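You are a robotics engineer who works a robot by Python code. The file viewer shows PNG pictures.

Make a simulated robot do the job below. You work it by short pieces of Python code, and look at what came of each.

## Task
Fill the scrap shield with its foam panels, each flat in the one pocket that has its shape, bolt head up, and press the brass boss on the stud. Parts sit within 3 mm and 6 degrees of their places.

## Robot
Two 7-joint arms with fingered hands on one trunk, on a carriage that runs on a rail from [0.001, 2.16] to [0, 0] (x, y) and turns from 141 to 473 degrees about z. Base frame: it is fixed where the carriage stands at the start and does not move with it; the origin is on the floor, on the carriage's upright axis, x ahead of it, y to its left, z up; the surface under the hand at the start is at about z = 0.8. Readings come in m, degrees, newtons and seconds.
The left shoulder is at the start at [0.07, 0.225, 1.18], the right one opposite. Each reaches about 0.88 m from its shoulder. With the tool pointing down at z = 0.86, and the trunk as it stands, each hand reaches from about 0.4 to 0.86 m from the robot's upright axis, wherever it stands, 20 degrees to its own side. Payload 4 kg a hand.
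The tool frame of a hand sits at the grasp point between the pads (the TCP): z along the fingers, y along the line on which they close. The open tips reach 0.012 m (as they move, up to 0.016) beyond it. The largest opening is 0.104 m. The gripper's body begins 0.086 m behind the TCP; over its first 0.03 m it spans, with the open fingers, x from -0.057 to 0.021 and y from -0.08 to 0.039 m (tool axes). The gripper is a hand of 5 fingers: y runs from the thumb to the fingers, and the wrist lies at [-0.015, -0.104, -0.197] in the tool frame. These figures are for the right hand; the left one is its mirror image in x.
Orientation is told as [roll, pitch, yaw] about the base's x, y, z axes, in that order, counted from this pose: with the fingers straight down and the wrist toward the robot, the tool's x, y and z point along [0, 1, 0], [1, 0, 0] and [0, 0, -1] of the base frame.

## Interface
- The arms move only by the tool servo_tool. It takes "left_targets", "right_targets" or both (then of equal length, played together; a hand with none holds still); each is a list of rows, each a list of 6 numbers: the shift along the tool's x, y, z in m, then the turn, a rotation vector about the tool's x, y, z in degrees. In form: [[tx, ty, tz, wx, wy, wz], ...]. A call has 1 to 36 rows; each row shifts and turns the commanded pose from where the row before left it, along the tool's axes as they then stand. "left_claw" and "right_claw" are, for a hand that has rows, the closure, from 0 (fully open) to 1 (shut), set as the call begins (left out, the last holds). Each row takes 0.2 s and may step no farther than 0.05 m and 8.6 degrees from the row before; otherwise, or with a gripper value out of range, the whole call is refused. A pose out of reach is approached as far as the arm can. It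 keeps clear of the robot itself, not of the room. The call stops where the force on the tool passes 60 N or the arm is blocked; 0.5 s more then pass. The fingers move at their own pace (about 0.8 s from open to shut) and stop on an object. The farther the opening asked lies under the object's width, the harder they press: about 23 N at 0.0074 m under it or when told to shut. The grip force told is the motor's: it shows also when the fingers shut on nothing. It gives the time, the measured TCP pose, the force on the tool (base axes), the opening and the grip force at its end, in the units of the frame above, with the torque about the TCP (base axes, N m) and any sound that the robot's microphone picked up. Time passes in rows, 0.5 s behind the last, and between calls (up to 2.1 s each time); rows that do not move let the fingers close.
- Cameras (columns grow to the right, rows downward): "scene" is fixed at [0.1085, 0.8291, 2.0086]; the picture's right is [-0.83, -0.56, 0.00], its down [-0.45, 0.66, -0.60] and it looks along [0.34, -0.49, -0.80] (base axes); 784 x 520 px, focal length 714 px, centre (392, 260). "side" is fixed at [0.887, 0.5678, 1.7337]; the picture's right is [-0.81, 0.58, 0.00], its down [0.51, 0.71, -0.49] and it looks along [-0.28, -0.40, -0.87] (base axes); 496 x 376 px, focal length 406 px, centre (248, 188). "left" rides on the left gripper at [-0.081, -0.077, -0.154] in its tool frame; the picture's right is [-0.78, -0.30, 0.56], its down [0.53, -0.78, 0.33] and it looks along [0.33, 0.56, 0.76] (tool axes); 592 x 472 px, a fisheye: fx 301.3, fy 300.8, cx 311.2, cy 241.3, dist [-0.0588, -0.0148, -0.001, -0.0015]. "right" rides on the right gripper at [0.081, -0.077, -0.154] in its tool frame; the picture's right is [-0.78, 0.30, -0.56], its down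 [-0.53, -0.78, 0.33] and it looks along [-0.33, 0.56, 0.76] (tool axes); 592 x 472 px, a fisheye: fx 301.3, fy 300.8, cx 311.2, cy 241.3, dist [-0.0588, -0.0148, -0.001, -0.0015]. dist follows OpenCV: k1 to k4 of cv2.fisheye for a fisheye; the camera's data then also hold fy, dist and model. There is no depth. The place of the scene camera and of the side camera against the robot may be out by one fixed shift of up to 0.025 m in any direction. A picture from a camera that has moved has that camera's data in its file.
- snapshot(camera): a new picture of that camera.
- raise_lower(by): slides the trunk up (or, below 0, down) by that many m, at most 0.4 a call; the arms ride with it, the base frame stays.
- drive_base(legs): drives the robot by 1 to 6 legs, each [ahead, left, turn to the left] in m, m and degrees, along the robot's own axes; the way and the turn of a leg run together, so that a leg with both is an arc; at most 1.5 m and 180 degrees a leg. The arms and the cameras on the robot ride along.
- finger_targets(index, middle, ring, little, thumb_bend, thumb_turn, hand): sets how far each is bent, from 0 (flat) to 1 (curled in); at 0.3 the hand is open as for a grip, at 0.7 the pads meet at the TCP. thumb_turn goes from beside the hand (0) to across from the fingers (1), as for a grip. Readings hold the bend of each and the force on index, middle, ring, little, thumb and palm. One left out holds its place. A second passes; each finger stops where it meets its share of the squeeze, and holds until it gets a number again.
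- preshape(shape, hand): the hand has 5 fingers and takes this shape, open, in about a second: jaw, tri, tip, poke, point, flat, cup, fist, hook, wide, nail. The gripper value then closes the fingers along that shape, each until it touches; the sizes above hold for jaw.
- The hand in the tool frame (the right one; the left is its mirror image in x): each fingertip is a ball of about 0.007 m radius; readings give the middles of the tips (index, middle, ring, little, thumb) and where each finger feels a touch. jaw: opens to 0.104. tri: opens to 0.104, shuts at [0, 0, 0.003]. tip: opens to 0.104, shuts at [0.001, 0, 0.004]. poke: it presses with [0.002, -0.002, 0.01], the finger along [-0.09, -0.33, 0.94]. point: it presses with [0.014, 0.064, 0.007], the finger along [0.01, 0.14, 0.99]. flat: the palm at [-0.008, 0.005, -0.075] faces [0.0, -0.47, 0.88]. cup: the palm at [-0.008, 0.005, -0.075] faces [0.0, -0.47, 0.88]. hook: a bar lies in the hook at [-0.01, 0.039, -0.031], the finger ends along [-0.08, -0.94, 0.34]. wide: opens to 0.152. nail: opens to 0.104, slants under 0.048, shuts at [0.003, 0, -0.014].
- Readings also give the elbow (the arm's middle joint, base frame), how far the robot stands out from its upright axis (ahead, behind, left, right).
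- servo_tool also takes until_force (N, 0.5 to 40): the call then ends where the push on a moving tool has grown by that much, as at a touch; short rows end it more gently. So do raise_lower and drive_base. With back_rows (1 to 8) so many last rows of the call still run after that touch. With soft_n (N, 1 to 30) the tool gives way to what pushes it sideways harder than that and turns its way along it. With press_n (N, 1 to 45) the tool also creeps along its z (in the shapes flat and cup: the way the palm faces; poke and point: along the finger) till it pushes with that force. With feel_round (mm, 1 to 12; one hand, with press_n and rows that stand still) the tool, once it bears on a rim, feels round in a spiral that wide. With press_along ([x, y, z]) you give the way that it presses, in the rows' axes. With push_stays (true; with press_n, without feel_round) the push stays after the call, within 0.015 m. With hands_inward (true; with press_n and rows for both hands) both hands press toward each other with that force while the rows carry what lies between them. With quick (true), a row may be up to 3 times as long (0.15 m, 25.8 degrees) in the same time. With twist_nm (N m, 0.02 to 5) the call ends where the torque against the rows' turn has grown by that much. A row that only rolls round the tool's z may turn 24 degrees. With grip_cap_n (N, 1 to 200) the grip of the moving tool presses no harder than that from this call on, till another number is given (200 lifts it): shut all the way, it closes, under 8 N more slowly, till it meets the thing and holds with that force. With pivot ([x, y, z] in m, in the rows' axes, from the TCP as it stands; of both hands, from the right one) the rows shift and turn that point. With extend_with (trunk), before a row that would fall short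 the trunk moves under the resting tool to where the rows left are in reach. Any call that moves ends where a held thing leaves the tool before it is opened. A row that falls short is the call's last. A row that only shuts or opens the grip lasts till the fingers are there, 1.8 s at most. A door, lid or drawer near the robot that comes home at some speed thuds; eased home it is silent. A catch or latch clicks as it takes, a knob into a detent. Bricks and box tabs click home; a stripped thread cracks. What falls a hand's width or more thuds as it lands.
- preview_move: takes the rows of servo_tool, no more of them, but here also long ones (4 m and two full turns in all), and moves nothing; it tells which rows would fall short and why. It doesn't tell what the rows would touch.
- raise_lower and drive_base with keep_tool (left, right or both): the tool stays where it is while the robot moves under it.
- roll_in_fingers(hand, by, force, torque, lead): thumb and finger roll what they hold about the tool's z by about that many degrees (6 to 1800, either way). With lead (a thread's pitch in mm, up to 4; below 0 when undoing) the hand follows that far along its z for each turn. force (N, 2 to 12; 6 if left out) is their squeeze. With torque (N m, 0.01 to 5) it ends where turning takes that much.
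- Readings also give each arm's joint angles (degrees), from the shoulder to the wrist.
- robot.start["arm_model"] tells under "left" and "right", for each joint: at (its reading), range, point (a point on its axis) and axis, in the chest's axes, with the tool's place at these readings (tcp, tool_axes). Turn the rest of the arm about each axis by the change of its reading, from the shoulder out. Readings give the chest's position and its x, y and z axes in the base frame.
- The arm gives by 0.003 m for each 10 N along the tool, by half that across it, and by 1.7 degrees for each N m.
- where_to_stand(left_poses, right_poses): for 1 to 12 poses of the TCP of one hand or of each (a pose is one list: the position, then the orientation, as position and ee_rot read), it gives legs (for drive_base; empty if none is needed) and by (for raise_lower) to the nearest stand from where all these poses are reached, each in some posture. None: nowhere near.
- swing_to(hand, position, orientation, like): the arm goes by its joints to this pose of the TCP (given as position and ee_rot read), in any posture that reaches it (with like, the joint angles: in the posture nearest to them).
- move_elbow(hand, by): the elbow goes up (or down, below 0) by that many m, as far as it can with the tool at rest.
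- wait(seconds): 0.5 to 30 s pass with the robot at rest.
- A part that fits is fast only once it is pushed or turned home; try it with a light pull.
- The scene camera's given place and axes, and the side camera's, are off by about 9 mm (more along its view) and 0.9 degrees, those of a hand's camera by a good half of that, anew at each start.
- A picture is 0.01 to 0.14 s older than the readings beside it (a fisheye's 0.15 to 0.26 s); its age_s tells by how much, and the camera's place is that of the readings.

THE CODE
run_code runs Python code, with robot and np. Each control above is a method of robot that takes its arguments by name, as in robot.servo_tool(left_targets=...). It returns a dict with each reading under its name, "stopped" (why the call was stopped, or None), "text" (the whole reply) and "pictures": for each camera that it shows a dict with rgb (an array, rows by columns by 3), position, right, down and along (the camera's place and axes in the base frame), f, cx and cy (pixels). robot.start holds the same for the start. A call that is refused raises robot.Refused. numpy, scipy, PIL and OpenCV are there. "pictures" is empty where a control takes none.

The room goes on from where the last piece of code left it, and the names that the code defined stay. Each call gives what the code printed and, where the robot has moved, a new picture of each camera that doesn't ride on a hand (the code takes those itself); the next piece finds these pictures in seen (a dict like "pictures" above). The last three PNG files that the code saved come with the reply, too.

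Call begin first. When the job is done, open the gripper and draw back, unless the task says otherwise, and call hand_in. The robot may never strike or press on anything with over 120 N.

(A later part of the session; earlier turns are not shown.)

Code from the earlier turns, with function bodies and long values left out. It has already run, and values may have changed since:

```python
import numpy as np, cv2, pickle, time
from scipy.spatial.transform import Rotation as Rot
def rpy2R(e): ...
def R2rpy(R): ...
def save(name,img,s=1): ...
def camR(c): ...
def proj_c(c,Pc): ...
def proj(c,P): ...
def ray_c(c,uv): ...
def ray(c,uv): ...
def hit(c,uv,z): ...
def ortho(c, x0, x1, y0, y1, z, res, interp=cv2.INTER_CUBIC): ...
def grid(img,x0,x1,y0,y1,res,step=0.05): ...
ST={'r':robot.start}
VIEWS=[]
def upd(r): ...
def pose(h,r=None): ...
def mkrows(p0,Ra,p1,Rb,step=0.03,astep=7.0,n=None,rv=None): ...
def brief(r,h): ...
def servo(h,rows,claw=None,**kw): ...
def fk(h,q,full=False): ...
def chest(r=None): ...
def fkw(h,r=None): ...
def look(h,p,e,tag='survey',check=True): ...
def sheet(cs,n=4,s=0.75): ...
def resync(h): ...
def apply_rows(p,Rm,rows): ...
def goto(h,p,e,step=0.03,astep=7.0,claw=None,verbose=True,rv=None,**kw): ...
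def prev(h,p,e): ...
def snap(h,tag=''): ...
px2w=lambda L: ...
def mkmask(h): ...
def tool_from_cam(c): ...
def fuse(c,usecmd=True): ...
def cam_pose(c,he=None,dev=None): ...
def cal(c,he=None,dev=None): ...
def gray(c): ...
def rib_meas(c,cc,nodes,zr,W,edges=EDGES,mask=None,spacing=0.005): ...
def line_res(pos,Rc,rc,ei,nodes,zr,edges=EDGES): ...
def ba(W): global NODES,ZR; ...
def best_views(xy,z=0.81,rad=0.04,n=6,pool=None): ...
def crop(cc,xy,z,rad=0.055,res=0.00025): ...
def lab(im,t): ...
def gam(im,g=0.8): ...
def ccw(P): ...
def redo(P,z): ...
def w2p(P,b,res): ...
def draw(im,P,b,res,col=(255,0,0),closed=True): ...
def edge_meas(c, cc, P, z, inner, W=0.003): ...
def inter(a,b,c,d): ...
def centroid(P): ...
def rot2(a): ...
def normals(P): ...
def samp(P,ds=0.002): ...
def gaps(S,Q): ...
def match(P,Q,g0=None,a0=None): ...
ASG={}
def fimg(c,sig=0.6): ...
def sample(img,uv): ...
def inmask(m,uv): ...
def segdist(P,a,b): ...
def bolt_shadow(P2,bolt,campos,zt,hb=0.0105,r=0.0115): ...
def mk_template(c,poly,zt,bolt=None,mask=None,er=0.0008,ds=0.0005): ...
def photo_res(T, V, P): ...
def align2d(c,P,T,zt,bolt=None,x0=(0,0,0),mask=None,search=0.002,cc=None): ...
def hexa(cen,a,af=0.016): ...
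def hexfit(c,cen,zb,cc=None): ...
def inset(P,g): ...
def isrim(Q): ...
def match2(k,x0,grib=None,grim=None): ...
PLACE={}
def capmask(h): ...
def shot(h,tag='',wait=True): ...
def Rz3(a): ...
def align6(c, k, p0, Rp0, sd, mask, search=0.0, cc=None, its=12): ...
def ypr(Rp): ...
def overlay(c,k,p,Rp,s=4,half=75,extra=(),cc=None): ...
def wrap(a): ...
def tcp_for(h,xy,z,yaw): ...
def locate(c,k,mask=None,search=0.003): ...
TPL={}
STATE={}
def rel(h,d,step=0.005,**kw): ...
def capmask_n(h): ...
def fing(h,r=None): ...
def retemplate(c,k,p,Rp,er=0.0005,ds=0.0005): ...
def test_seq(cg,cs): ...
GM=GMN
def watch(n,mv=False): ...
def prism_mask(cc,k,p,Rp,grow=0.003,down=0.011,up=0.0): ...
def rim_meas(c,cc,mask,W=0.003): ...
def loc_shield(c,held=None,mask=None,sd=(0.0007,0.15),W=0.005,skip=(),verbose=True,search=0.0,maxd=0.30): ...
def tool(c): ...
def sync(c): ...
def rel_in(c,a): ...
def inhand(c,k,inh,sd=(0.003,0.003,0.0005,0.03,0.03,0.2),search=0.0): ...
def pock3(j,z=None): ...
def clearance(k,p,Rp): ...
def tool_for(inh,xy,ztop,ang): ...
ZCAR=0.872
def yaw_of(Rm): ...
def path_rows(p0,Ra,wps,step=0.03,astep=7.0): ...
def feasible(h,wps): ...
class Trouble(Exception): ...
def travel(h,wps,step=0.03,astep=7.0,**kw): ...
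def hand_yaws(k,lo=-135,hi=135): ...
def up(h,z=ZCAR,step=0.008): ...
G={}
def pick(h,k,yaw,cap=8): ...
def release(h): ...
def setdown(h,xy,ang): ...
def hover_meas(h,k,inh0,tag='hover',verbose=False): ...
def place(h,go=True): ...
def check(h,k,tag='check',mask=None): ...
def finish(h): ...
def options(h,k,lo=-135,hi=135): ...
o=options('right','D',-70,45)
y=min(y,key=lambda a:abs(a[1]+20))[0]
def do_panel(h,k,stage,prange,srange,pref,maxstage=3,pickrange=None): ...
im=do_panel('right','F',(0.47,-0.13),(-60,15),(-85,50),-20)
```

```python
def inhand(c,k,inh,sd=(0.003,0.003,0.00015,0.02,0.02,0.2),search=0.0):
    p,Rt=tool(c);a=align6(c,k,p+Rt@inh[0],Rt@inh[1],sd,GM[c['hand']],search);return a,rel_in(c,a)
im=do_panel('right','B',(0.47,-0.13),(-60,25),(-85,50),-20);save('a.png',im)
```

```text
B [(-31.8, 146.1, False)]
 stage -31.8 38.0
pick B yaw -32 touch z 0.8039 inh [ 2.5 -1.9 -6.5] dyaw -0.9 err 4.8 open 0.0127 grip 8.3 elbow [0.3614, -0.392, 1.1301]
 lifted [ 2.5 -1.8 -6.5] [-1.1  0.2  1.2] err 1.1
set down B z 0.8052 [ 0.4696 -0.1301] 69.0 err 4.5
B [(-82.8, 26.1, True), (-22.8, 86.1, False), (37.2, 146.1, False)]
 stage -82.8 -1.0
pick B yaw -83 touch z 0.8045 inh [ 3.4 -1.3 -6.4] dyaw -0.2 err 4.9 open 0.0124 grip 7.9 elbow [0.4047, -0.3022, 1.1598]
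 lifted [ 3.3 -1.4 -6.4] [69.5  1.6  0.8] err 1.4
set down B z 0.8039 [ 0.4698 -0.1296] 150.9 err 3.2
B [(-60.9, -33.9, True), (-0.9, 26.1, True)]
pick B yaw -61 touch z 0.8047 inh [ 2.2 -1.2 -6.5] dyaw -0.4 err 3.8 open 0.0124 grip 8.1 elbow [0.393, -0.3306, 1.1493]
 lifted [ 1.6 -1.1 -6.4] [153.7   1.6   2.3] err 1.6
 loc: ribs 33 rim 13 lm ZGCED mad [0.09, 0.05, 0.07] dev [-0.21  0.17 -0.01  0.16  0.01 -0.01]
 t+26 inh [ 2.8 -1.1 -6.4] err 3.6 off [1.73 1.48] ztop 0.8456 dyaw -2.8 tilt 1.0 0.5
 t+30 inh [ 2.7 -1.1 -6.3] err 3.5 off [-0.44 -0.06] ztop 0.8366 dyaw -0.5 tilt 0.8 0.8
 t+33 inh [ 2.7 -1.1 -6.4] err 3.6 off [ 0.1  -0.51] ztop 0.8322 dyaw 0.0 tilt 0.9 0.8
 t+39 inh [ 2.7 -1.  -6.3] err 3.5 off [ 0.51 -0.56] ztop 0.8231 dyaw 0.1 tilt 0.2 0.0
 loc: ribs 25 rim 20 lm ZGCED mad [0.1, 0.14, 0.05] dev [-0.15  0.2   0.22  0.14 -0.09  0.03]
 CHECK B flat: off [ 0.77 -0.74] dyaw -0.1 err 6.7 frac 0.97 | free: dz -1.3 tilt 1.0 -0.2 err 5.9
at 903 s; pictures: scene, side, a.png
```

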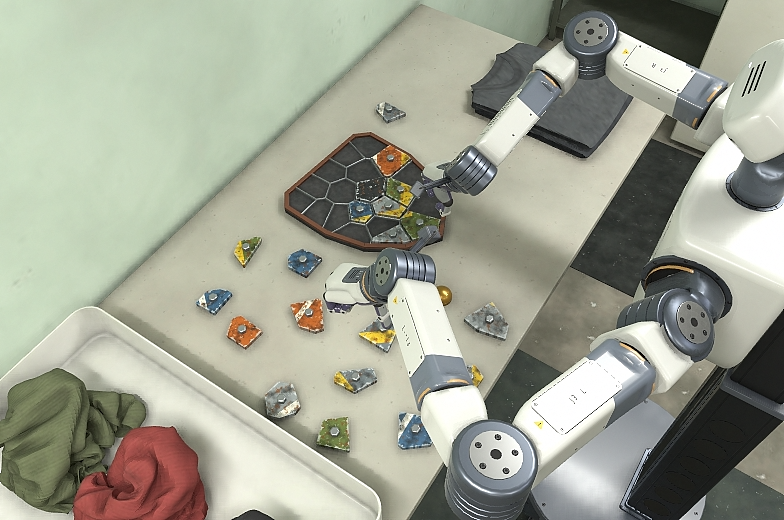

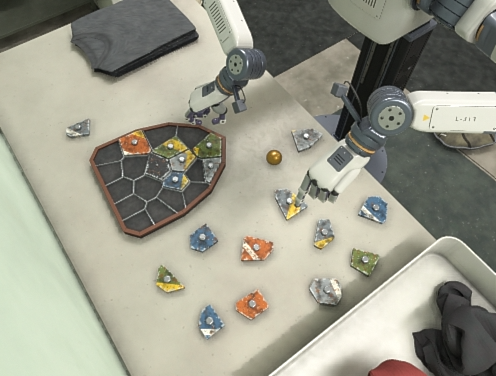

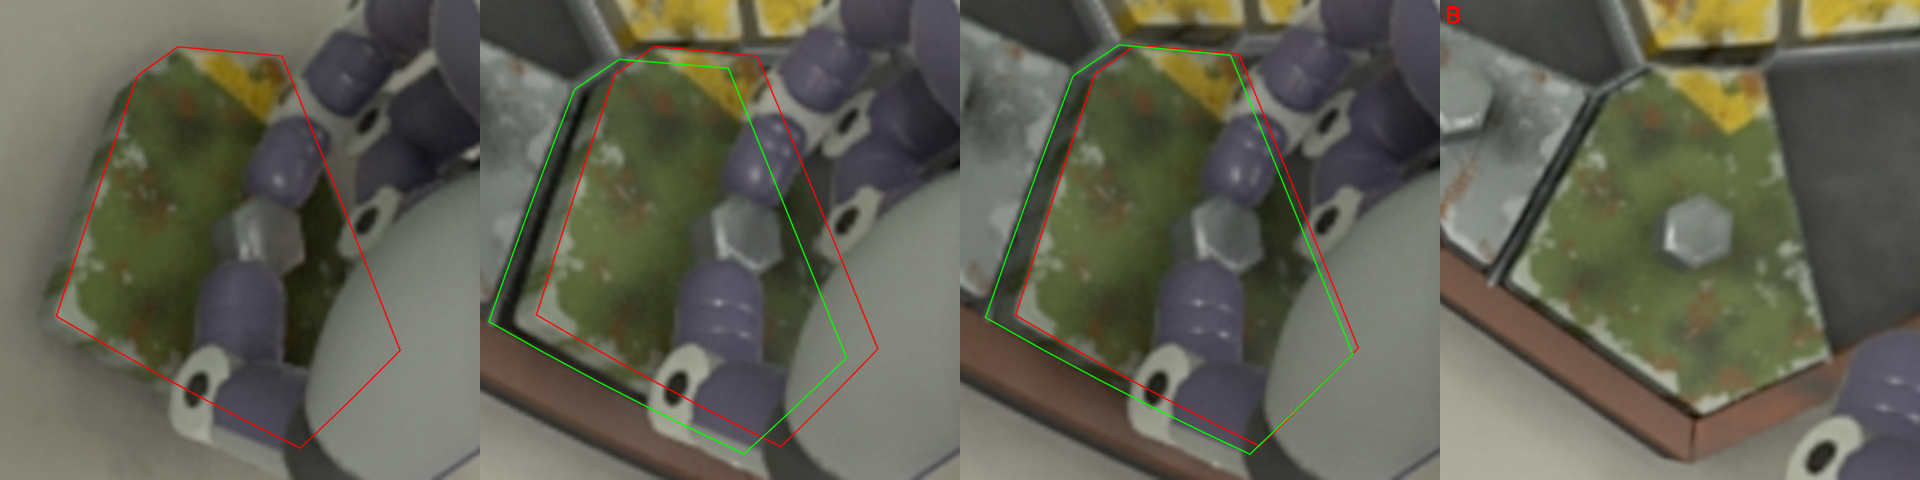

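```python
im=do_panel('right','H',(0.47,-0.13),(-65,30),(-85,50),-20);save('a.png',im)
```

```text
H [(-21.6, 104.8, False), (38.4, 164.8, False)]
 stage -21.6 38.0
pick H yaw -22 touch z 0.8052 inh [ 2.6 -1.6 -6.1] dyaw -0.2 err 3.9 open 0.012 grip 8.2 elbow [0.3618, -0.1554, 1.0149]
 lifted [ 2.3 -1.6 -6.1] [ 0.8 -0.3  1.9] err 1.4
set down H z 0.8047 [ 0.4714 -0.1304] 62.0 err 4.4
H [(-79.6, -15.2, True), (-19.6, 44.8, True), (40.4, 104.8, False)]
pick H yaw -80 touch z 0.8044 inh [ 2.4 -2.  -6.6] dyaw -0.9 err 5.4 open 0.0125 grip 7.9 elbow [0.3997, -0.3049, 1.1633]
 lifted [ 2.2 -2.  -6.6] [61.5  1.8  1.2] err 1.6
 loc: ribs 32 rim 49 lm ZGCEDB mad [0.11, 0.1, 0.08] dev [ 0.3  -0.52  0.39  0.08 -0.19 -0.03]
 t+26 inh [ 3.  -2.7 -6.6] err 3.8 off [0.17 0.41] ztop 0.8459 dyaw 0.3 tilt 1.3 0.0
 t+30 inh [ 3.  -2.6 -6.6] err 3.8 off [ 0.61 -0.26] ztop 0.8368 dyaw 0.4 tilt 1.0 0.1
 t+33 inh [ 3.  -2.5 -6.6] err 3.1 off [0.13 0.45] ztop 0.8324 dyaw -5.8 tilt 1.0 0.9
 t+37 inh [ 2.7 -2.7 -6.6] err 2.8 off [ 0.16 -0.67] ztop 0.8325 dyaw 2.4 tilt 0.8 1.2
 t+41 inh [ 2.5 -2.7 -6.6] err 3.7 off [-0.3  -0.16] ztop 0.8325 dyaw 5.2 tilt 1.8 1.2
 t+44 inh [ 3.  -2.7 -6.6] err 3.5 off [ 0.33 -0.03] ztop 0.8326 dyaw -3.5 tilt 1.6 0.8
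 t+49 inh [ 2.9 -2.8 -6.6] err 3.4 off [-0.3  0.3] ztop 0.8287 dyaw -1.7 tilt -1.6 1.4
 t+55 inh [ 3.  -2.5 -6.6] err 3.1 off [-0.03  0.57] ztop 0.8235 dyaw -0.4 tilt -0.2 1.1
 loc: ribs 15 rim 54 lm ZGCEDB mad [0.09, 0.19, 0.03] dev [-0.22  0.51 -0.07  0.07 -0.03  0.03]
 CHECK H flat: off [ 0.88 -0.31] dyaw 0.3 err 4.5 frac 0.97 | free: dz -0.3 tilt 0.3 0.8 err 4.2
at 1038 s; pictures: scene, side, a.png
```

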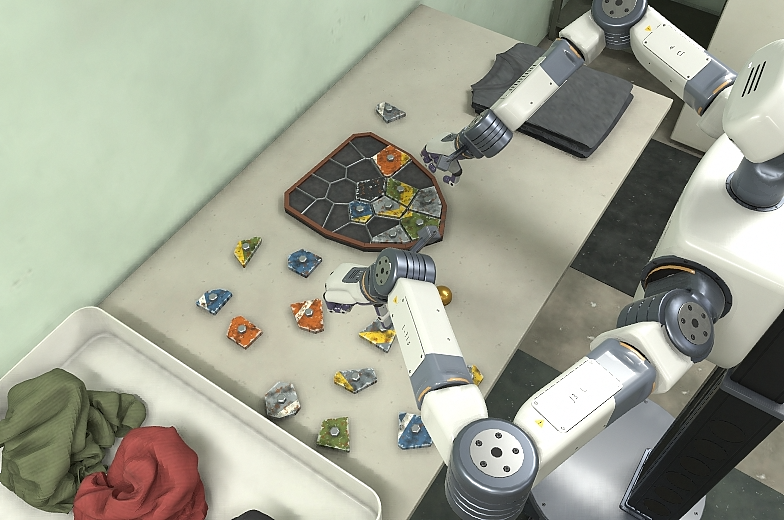

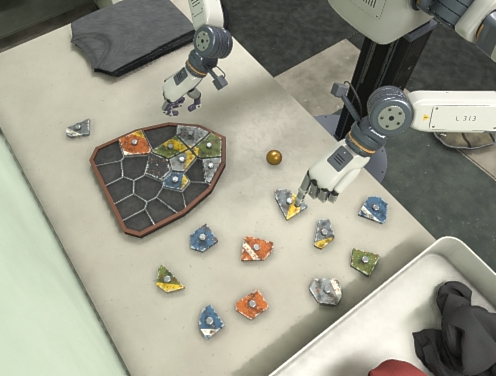

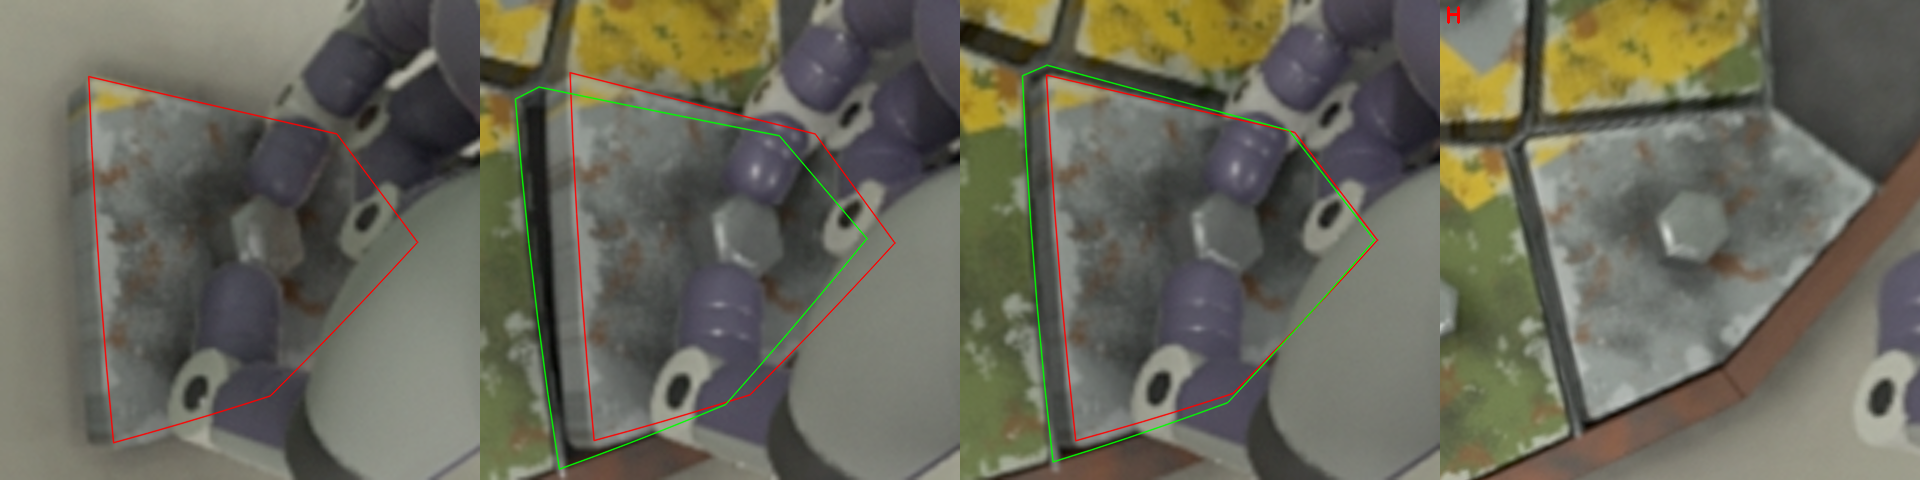

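```python
def place(h,go=True):
    k=G[h]['k'];inh=G[h]['inh'];inh0=G[h]['inh0'];xy,ang=PLACE[k]
    if go:
        p,Rt=tool_for(inh,xy,ZCAR+0.007,ang);travel(h,[(p,Rt)],step=0.025,astep=6)
        p,Rt=tool_for(inh,xy,0.846,ang);travel(h,[(p,Rt)],step=0.012)
        dt=ST['r']['time']-G[h]['t']
        if dt<25: upd(robot.wait(seconds=max(0.5,25-dt)))
    c,inh,pw,Rw,off,dy=hover_meas(h,k,inh0,verbose=True)
    first=pw[2]>0.838
    for tr in range(3):
        good=False
        for i in range(12):
            p,Rt=tool_for(inh,xy,0.8370 if first else 0.8352,ang);goto(h,p,Rt,step=0.004,verbose=False)
            c,inh,pw,Rw,off,dy=hover_meas(h,k,inh0)
            if not first and np.linalg.norm(off)<0.0007 and abs(dy)<0.7: good=True;break
            first=False
        if not good: raise Trouble('no steady alignment')
        im0=overlay(c,k,pw,Rw,s=3,half=80,extra=[pock3(ASG[k])])
        for i in range(2):
            p,Rt=tool_for(inh,xy,0.8195,ang);r=goto(h,p,Rt,step=0.0015,until_force=2.5,verbose=False)
            c,inh,pw,Rw,off,dy=hover_meas(h,k,inh0)
            if pw[2]<0.8248 or abs(dy)>1.5: break
            rel(h,[0,0,0.0015],verbose=False)
        y=ypr(Rw);G[h]['ims']=[G[h]['im'],im0,overlay(c,k,pw,Rw,s=3,half=80,extra=[pock3(ASG[k])])]
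        if pw[2]<0.8248 and max(abs(y[1]),abs(y[2]))<3.5: return finish(h)
        print('  not seated, lifting');rel(h,[0,0,0.8352-pw[2]],step=0.003,verbose=False);c,inh,pw,Rw,off,dy=hover_meas(h,k,inh0)
    save('a.png',np.hstack(G[h]['ims']));raise Trouble('not seated')
travel('right',[([0.48,-0.33,0.98],0)])
h='left';k='N'
upd(robot.preshape(shape='nail',hand=h));c=shot(h,'x');sync(c)
for kk in 'IJKLMN': print(kk,options('left',kk))
y=hand_yaws(k,-10,50)[0]
travel(h,[(tcp_for(h,STATE[k][0],ZCAR,y),y),(tcp_for(h,STATE[k][0],0.832,y),y)],claw=0.75)
c=shot(h,'pre');a=locate(c,k);sync(c);print(a['err'],a['y'],fing(h))
save('a.png',overlay(dict(c,rgb=(c['rgb']*(0.6+0.4*GM[h][...,None])).astype(np.uint8)),k,a['p'],a['R'],half=110))
```

```text
I [(-77.0, 37.0, True)]
J [(-122.1, 86.2, False), (-62.1, 146.2, False), (-2.1, -153.8, False), (57.9, -93.8, False), (117.9, -33.8, False)]
K [(-121.0, 18.0, False), (-61.0, 78.0, False), (-1.0, 138.0, False), (59.0, -162.0, False), (119.0, -102.0, False)]
L [(-64.0, -89.0, False), (-4.0, -29.0, False), (56.0, 31.0, False), (116.0, 91.0, False)]
M [(-134.6, -68.5, False), (-74.6, -8.5, True), (-14.6, 51.5, False), (45.4, 111.5, False), (105.4, 171.5, False)]
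N [(-98.5, 164.0, False), (-38.5, -136.0, False), (21.5, -76.0, False), (81.5, -16.0, True)]
5.240830773380191 [ 0.00013972 -0.0006787  -0.000614    0.00032871 -0.00187439  0.00069109] (0.0262, 0.0, [0.0, 0.0], [[-0.0023, 0.02, -0.014], [-0.002, -0.021, -0.0144]], None)
at 1059 s; pictures: scene, side, a.png
```

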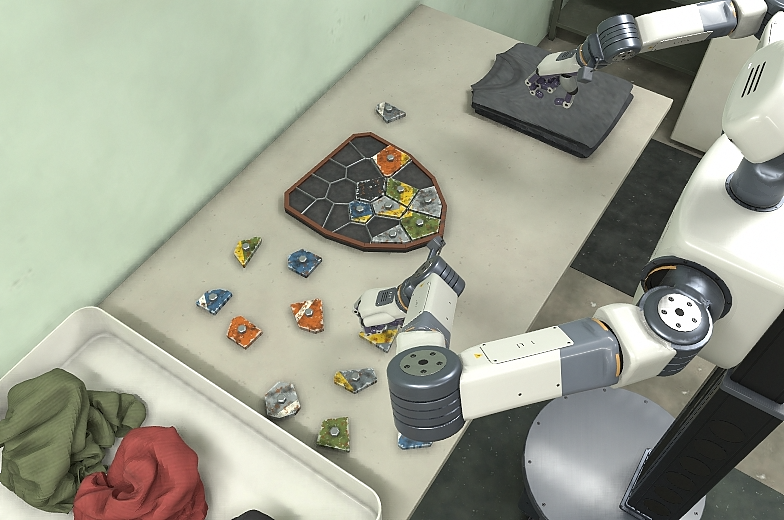

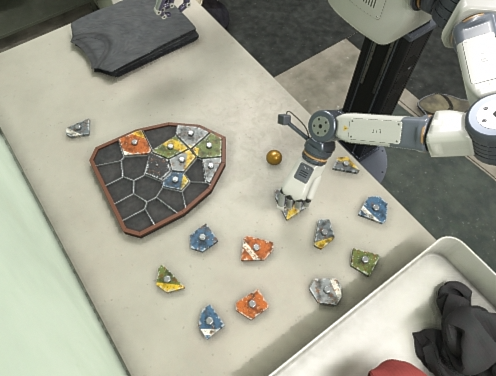

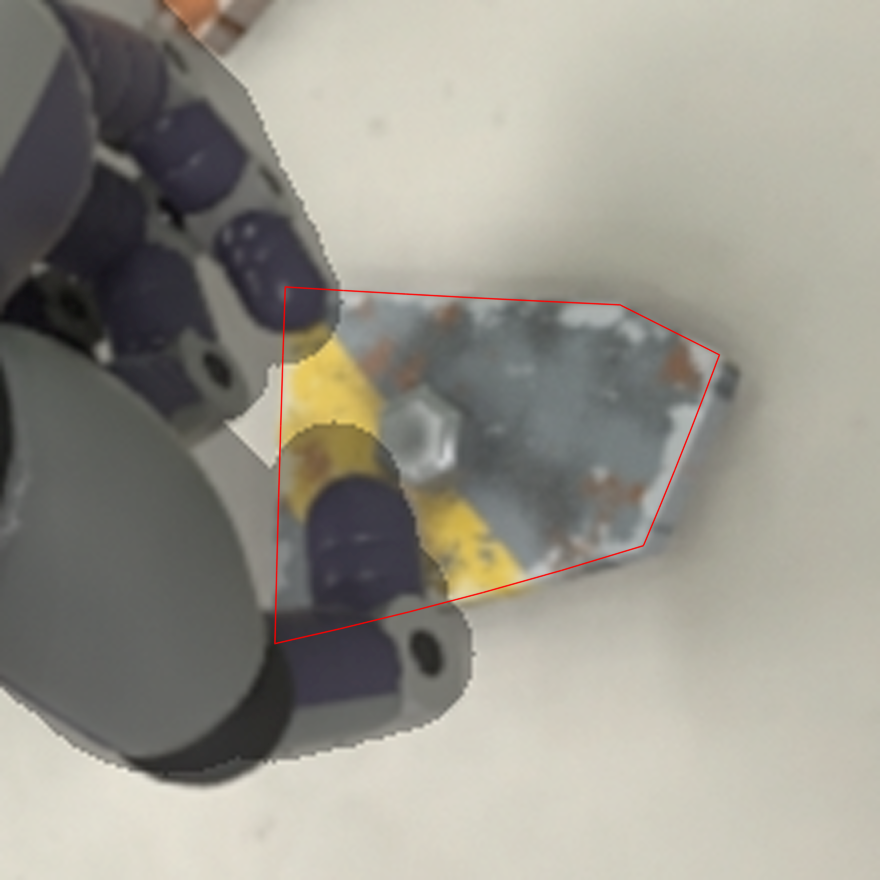

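```python
LOFF=np.array([0,5.]);GM['left']=capmask_n('left');up('left')
pick('left','N',81.5)
im=place('left');save('a.png',im)
```

```text
pick N yaw 81 touch z 0.8043 inh [-3.4 -1.6 -5.5] dyaw 1.3 err 8.6 open 0.0113 grip 8.4 elbow [0.3495, 0.4128, 1.1423]
 lifted [-3.4 -1.6 -5.5] [ 1.4 -1.8  0.4] err 1.5
Traceback (most recent call last):
  File "code43", line 4, in <module>
    im=place('left');save('a.png',im)
  File "code42", line 9, in place
    c,inh,pw,Rw,off,dy=hover_meas(h,k,inh0,verbose=True)
                       ~~~~~~~~~~^^^^^^^^^^^^^^^^^^^^^^^
Trouble: held panel not tracked 8.9
at 1096 s; pictures: scene, side
```

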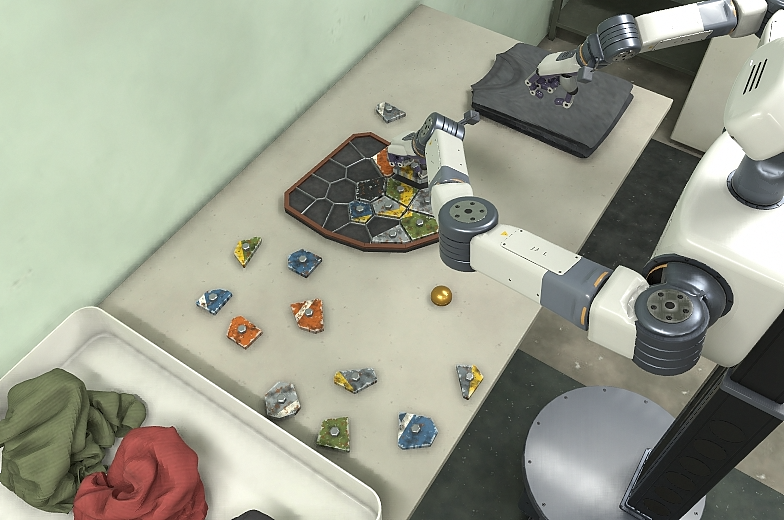

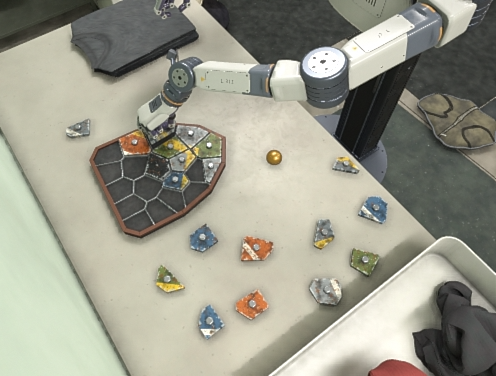

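```python
c=VIEWS[-1];a,inh=inhand(c,'Ng',G['left']['inh0'],search=0.002);print(a['err'],inh[0],ypr(a['R']),fing('left'))
a2,inh2=inhand(c,'N',G['left']['inh0'],search=0.002);print(a2['err'],inh2[0],ypr(a2['R']))
save('a.png',np.hstack([cv2.resize(G['left']['im'],(800,800)),overlay(c,'N',a['p'],a['R'],s=5,half=80,extra=[pock3(16)])]))
```

```text
8.945138659082751 [-0.00331301 -0.0024998  -0.00536933] (np.float64(-99.1879841517458), np.float64(0.577457325864394), np.float64(2.51152535547374)) (0.0124, 3.4, [5.2, 5.3], [[-0.0031, 0.0118, -0.0133], [-0.0018, -0.0174, -0.0145]], [[-0.0042, 0.006, -0.0139], [-0.003, -0.0112, -0.0143]])
5.595352292792171 [-0.00348734 -0.00199642 -0.00534031] (np.float64(-100.02871273146415), np.float64(1.7560966330933943), np.float64(0.8071168848628754))
at 1096 s; pictures: a.png
```

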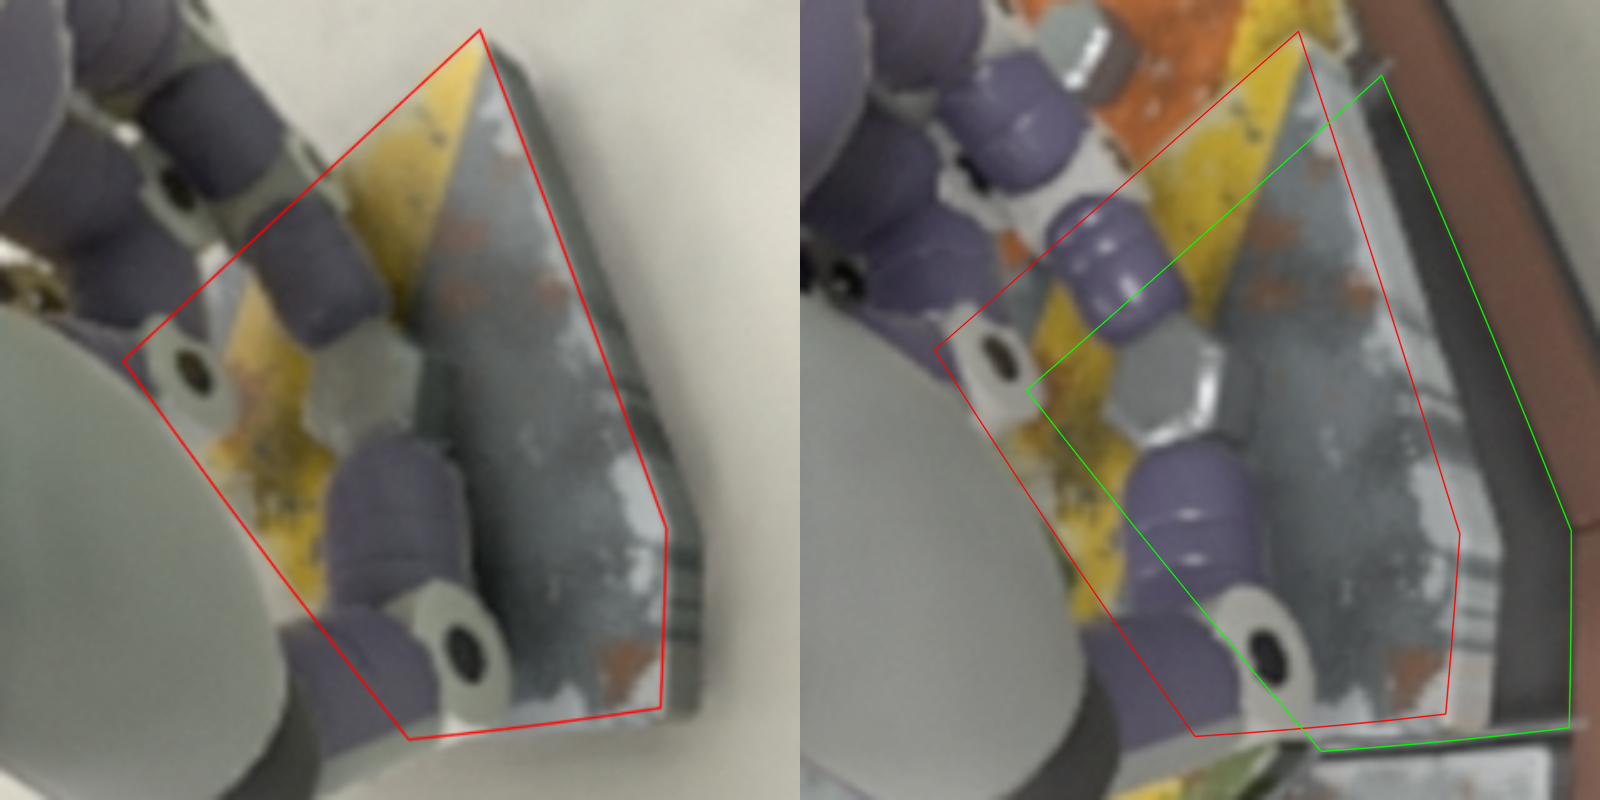

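```python
lib8=r'''
def shade_Q(T,P):
    lo=P.min(0);g=0.012;idx=np.unique(np.round((P-lo)/g).astype(int),axis=0);Cn=lo+idx*g
    B=np.exp(-((P[:,None]-Cn[None])**2).sum(2)/(2*(0.7*g)**2));B/=B.sum(1,keepdims=True)
    p=(P-P.mean(0))/0.03;B2=np.c_[np.ones(len(p)),p,p**2,p[:,0]*p[:,1]];Qs=[]
    for i in range(3):
        A=np.c_[B2*T[:,i:i+1]/100,B];u,s,vt=np.linalg.svd(A,full_matrices=False);Qs.append(u[:,s>1e-3*s[0]])
    return Qs
def align6(c,k,p0,Rp0,sd,mask,search=0.0,cc=None,its=12):
    cc=cc or cal(c);img=fimg(c);P,T=TPL[k];P3=np.c_[P,np.zeros(len(P))]
    sd=np.array(sd,float);hs=np.array([1e-4,1e-4,1e-4,0.004,0.004,0.004]);Rc=camR(cc);pc=cc['position']
    def W(y,P3): return P3@(Rot.from_rotvec(y[3:]).as_matrix()@Rp0).T+p0+y[:3]
    def sel(y):
        Pw=W(y,P3);ok=inmask(mask,proj(cc,Pw))
        return ok&~bolt_shadow(Pw[:,:2],(p0+y[:3])[:2],pc,p0[2]+y[2])
    def mkf(ok,st):
        idx=np.flatnonzero(ok)[::st];Qs=shade_Q(T[idx],P[idx]);PP=P3[idx]
        def f(y):
            V=sample(img,proj_c(cc,(W(y,PP)-pc)@Rc));return np.concatenate([V[:,i]-Qs[i]@(Qs[i].T@V[:,i]) for i in range(3)])
        return f
    y=np.zeros(6);ok=sel(y)
    if ok.sum()<500: return None
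    if search>0:
        f=mkf(ok,5);g=np.arange(-search,search+1e-9,0.001);ts=(-6,-3,0,3,6) if sd[5]>0.05 else (0,)
        y=min((np.array([a,b,0,0,0,np.radians(t)]) for a in g for b in g for t in ts),key=lambda y:np.mean(np.log1p((f(y)/8)**2)))
    free=[i for i in range(6) if sd[i]>(2e-5 if i<3 else 2e-4)]
    for it in range(its):
        if it in(0,3):
            ok=sel(y)
            if ok.sum()<400: return None
            f=mkf(ok,1 if ok.sum()<6000 else 2);wt=1 if ok.sum()<6000 else 2
        r0=f(y);J=np.zeros((len(r0),6))
        for i in free: J[:,i]=(f(y+np.eye(6)[i]*hs[i])-f(y-np.eye(6)[i]*hs[i]))/(2*hs[i])
        w=wt/(1+(r0/8)**2)/(5.0**2*20)
        Hh=J.T@(J*w[:,None])+np.diag(1/sd**2);dy=-np.linalg.solve(Hh,J.T@(w*r0)+y/sd**2);y=y+dy
        if it>3 and np.abs(dy/hs).max()<0.1:break
    r0=f(y);Rp=Rot.from_rotvec(y[3:]).as_matrix()@Rp0
    return dict(p=p0+y[:3],R=Rp,y=y,err=float(np.sqrt(np.mean(r0**2))),frac=float(ok.mean()),sd=np.sqrt(np.diag(np.linalg.inv(Hh))))
'''
open('lib8.py','w').write(lib8);exec(lib8)
cg=[v for v in VIEWS if v['tag']=='grip'][-1]
a=locate(cg,'N',search=0.002);print('grip',a['err'],rel_in(cg,a)[0],ypr(a['R']));G['left']['inh0']=rel_in(cg,a);TPL['Ng']=retemplate(cg,'N',a['p'],a['R'])
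for kk in('Ng','N'):
    a,inh=inhand(c,kk,G['left']['inh0'],search=0.002);print(kk,a['err'],inh[0],ypr(a['R']))
im=place('left',go=False);save('a.png',im)
```

```text
grip 3.9028848840565846 [-0.00337352 -0.00191187 -0.00583964] (np.float64(1.3679474994820255), np.float64(-0.10433529250600465), np.float64(-0.033778816939213696))
Ng 3.2543840110055275 [-0.0035228  -0.00281086 -0.00580919] (np.float64(-99.60597246832403), np.float64(0.5183306559250256), np.float64(1.8674274283158538))
N 3.2601735021666642 [-0.00380308 -0.00268788 -0.0058493 ] (np.float64(-99.91618603041066), np.float64(0.47529923621076964), np.float64(1.6626701844280078))
 loc: ribs 0 rim 0 lm GEFH mad [None, None, 0.11] dev [-0.21  0.44  0.67  0.06  0.04 -0.06]
 t+26 inh [-3.5 -2.8 -5.8] err 3.2 off [-1.14  1.05] ztop 0.8478 dyaw -2.2 tilt 0.6 2.0
 t+27 inh [-3.5 -2.8 -5.8] err 3.1 off [-0.78  0.02] ztop 0.8366 dyaw -0.3 tilt 0.7 2.3
 t+28 inh [-3.5 -2.8 -5.8] err 3.1 off [ 0.58 -0.4 ] ztop 0.8357 dyaw 0.3 tilt 0.6 2.5
 t+32 inh [-3.6 -2.9 -5.9] err 3.0 off [ 0.29 -0.16] ztop 0.8226 dyaw 0.0 tilt 0.2 0.3
 loc: ribs 10 rim 18 lm GEDFBH mad [0.17, 0.06, 0.09] dev [-0.82 -0.28 -0.44  0.06 -0.02 -0.07]
 CHECK N flat: off [ 0.59 -1.29] dyaw 0.2 err 3.9 frac 0.97 | free: dz -1.6 tilt 0.0 -0.6 err 3.0
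at 1109 s; pictures: scene, side, a.png
```

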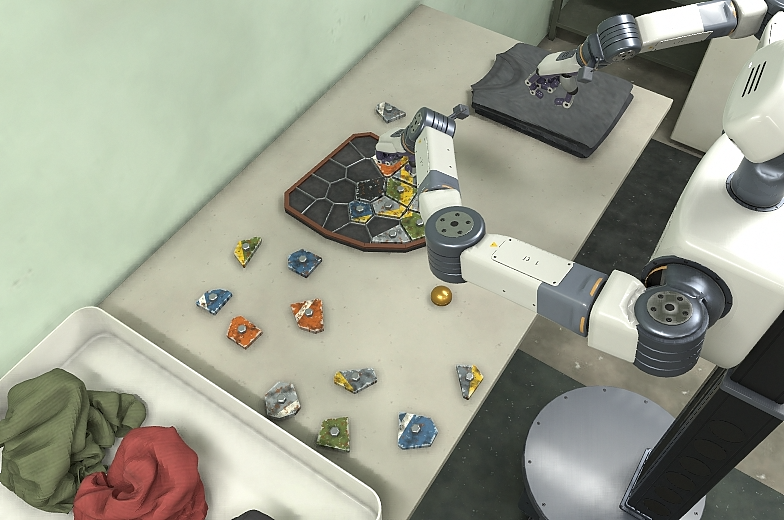

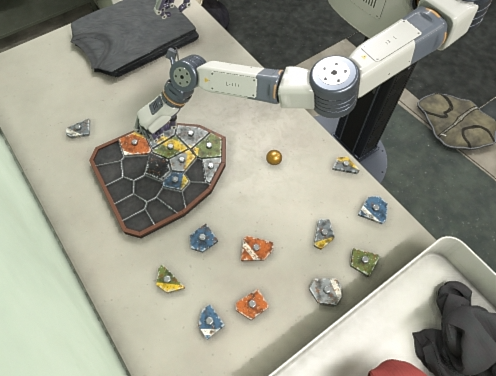

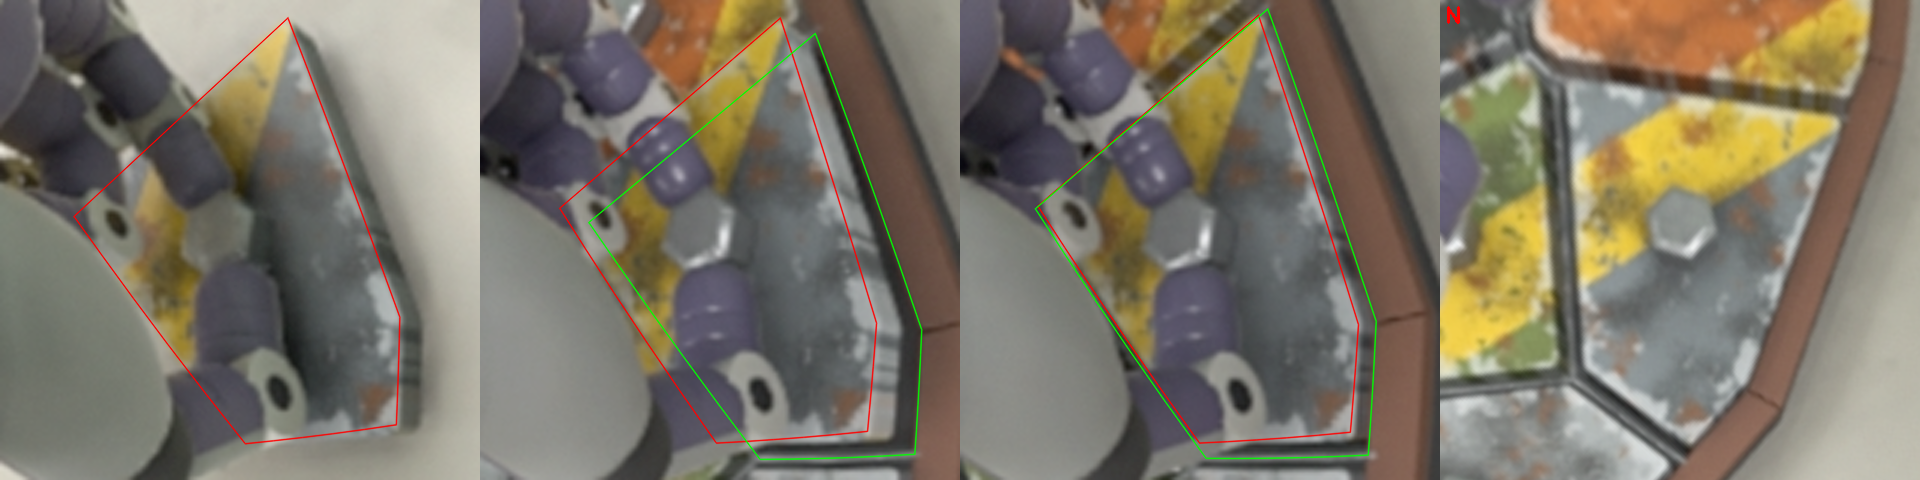

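```python
print(options('left','I'),options('left','M'))
pick('left','I',-77.0)
im=place('left');save('a.png',im)
```

```text
[(-77.0, 37.0, True)] [(-134.6, -68.5, False), (-74.6, -8.5, True), (-14.6, 51.5, False), (45.4, 111.5, False), (105.4, 171.5, False)]
pick I yaw -77 touch z 0.8038 inh [-2.  -0.9 -7.1] dyaw 1.6 err 4.7 open 0.0135 grip 8.0 elbow [0.123, 0.5616, 1.1561]
 lifted [-2.  -0.8 -7.1] [2.  1.8 0.5] err 1.1
 loc: ribs 99 rim 25 lm ZCEDFBHN mad [0.08, 0.26, 0.09] dev [-0.06  0.25  0.25 -0.06 -0.05  0.04]
 t+26 inh [-1.8 -1.1 -7. ] err 2.3 off [-0.22 -0.24] ztop 0.8448 dyaw -2.0 tilt -0.4 1.3
 t+27 inh [-1.8 -1.1 -7. ] err 2.3 off [-0.18 -0.43] ztop 0.8368 dyaw 0.2 tilt -0.6 1.0
 t+28 inh [-1.8 -1.1 -7. ] err 2.4 off [ 0.5  -0.35] ztop 0.8351 dyaw -0.2 tilt -1.3 1.0
 t+31 inh [-1.8 -1.1 -7. ] err 2.8 off [0.22 0.02] ztop 0.8232 dyaw 0.1 tilt -1.3 0.1
 loc: ribs 79 rim 54 lm ZGCEDFBHN mad [0.09, 0.13, 0.08] dev [-0.38 -0.25  0.1  -0.03 -0.06  0.05]
 CHECK I flat: off [0.56 0.28] dyaw -0.6 err 4.7 frac 0.94 | free: dz -2.5 tilt 0.6 -1.0 err 4.0
at 1159 s; pictures: scene, side, a.png
```

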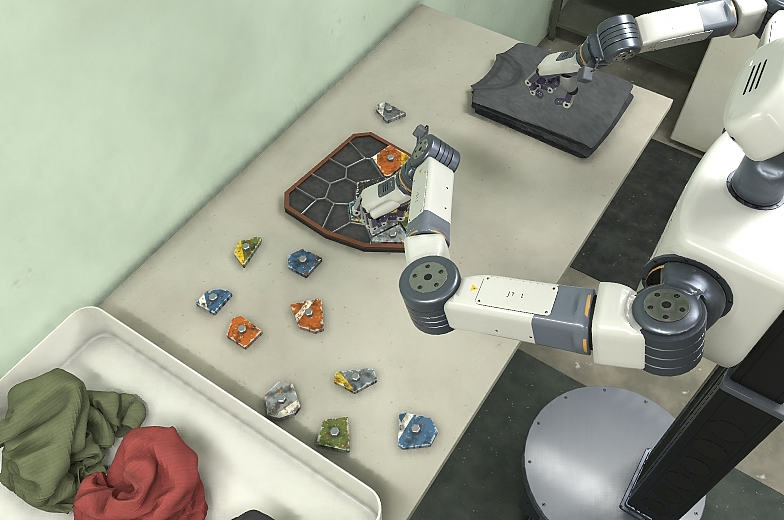

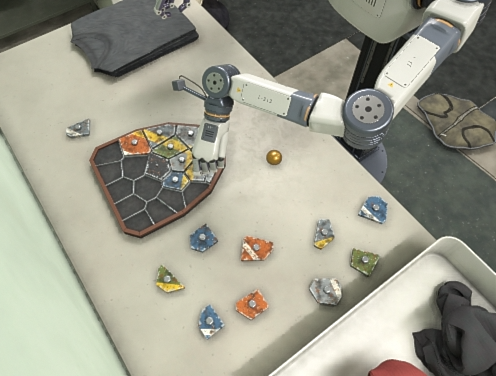

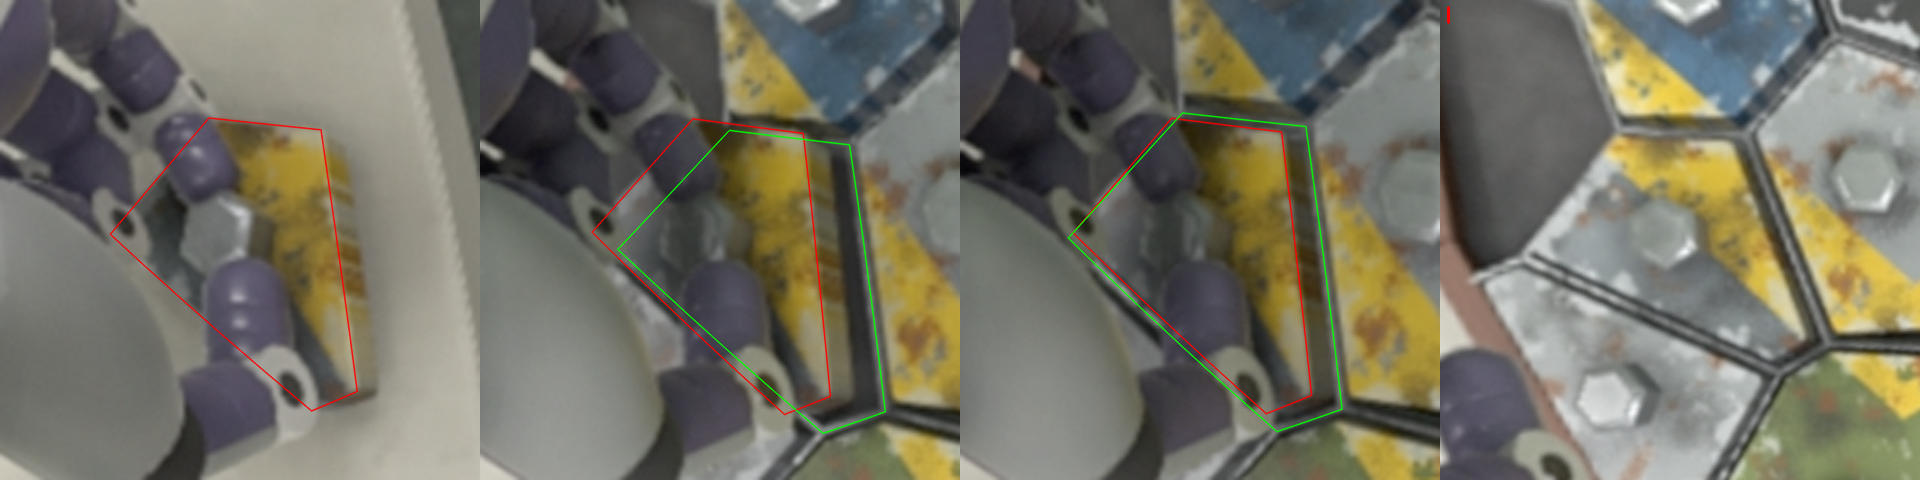

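```python
ims=[]
for i in (38,39,52,36):
    c=VIEWS[i];cc=cal(c);im=cv2.resize(c['rgb'],None,fx=1.5,fy=1.5,interpolation=cv2.INTER_CUBIC)
    for (y,z,col) in((0.55,0.89,(255,0,0)),(0.57,0.80,(0,0,255))):
        uv=proj(cc,np.c_[np.linspace(0.35,0.95,40),np.full(40,y),np.full(40,z)])*1.5
        for u in uv[uv[:,0]>0]: cv2.circle(im,(int(u[0]),int(u[1])),1,col,-1)
    ims.append(im);print(i,cc['position'].round(3))
save('a.png',sheet(ims,2,1))
```

```text
38 [0.474 0.353 1.056]
39 [0.574 0.353 1.056]
52 [0.693 0.038 1.046]
36 [0.465 0.229 1.036]
at 1159 s; pictures: a.png
```

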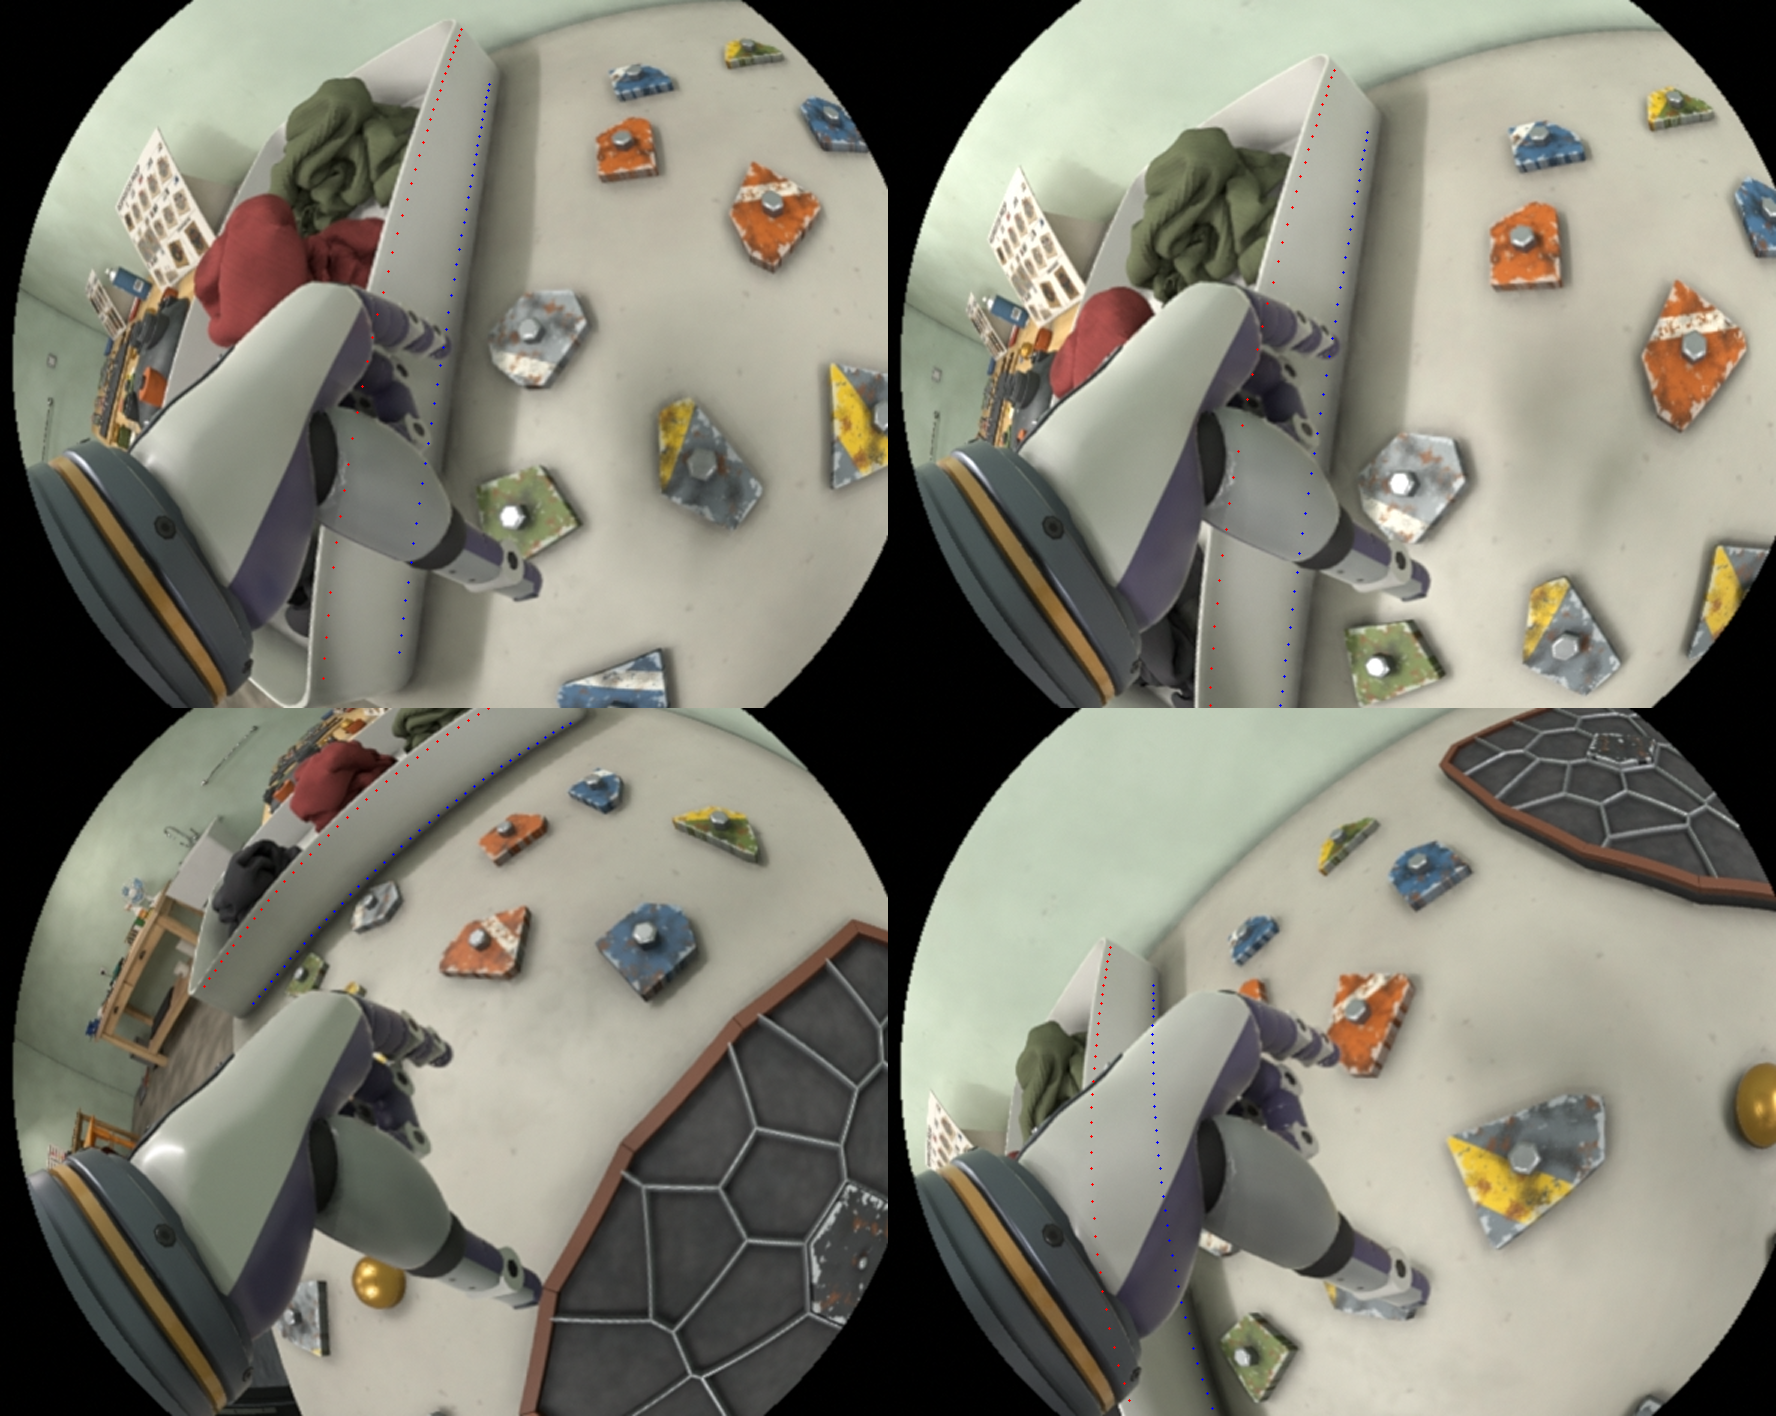

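```python
pick('left','M',-74.6)
im=place('left');save('a.png',im)
```

```text
pick M yaw -74 touch z 0.8042 inh [-1.8 -1.1 -6.3] dyaw -0.8 err 2.6 open 0.0124 grip 7.9 elbow [0.2035, 0.5339, 1.1207]
 lifted [-1.9 -1.1 -6.2] [-0.2  2.1  0.5] err 1.0
 loc: ribs 77 rim 15 lm ZGCEDFBNI mad [0.13, 0.1, 0.07] dev [-0.65 -0.28  0.65  0.04 -0.06  0.07]
 t+26 inh [-2.4 -1.5 -6.2] err 2.1 off [-0.78 -0.55] ztop 0.8475 dyaw -1.9 tilt -0.6 1.8
 t+27 inh [-2.5 -1.6 -6.2] err 2.2 off [ 0.14 -0.09] ztop 0.8365 dyaw 0.2 tilt -1.2 1.8
 t+28 inh [-2.5 -1.6 -6.2] err 2.2 off [-0.11 -0.45] ztop 0.8355 dyaw -0.3 tilt -1.5 2.3
 t+32 inh [-2.3 -1.4 -6.2] err 2.1 off [0.43 0.03] ztop 0.8235 dyaw 0.0 tilt -0.8 1.5
 loc: ribs 79 rim 36 lm ZGCEDFI mad [0.13, 0.1, 0.07] dev [-0.52 -0.05  0.59  0.01 -0.05  0.04]
 CHECK M flat: off [0.84 0.48] dyaw 0.8 err 3.5 frac 0.96 | free: dz -1.4 tilt 0.0 -0.3 err 3.1
at 1209 s; pictures: scene, side, a.png
```

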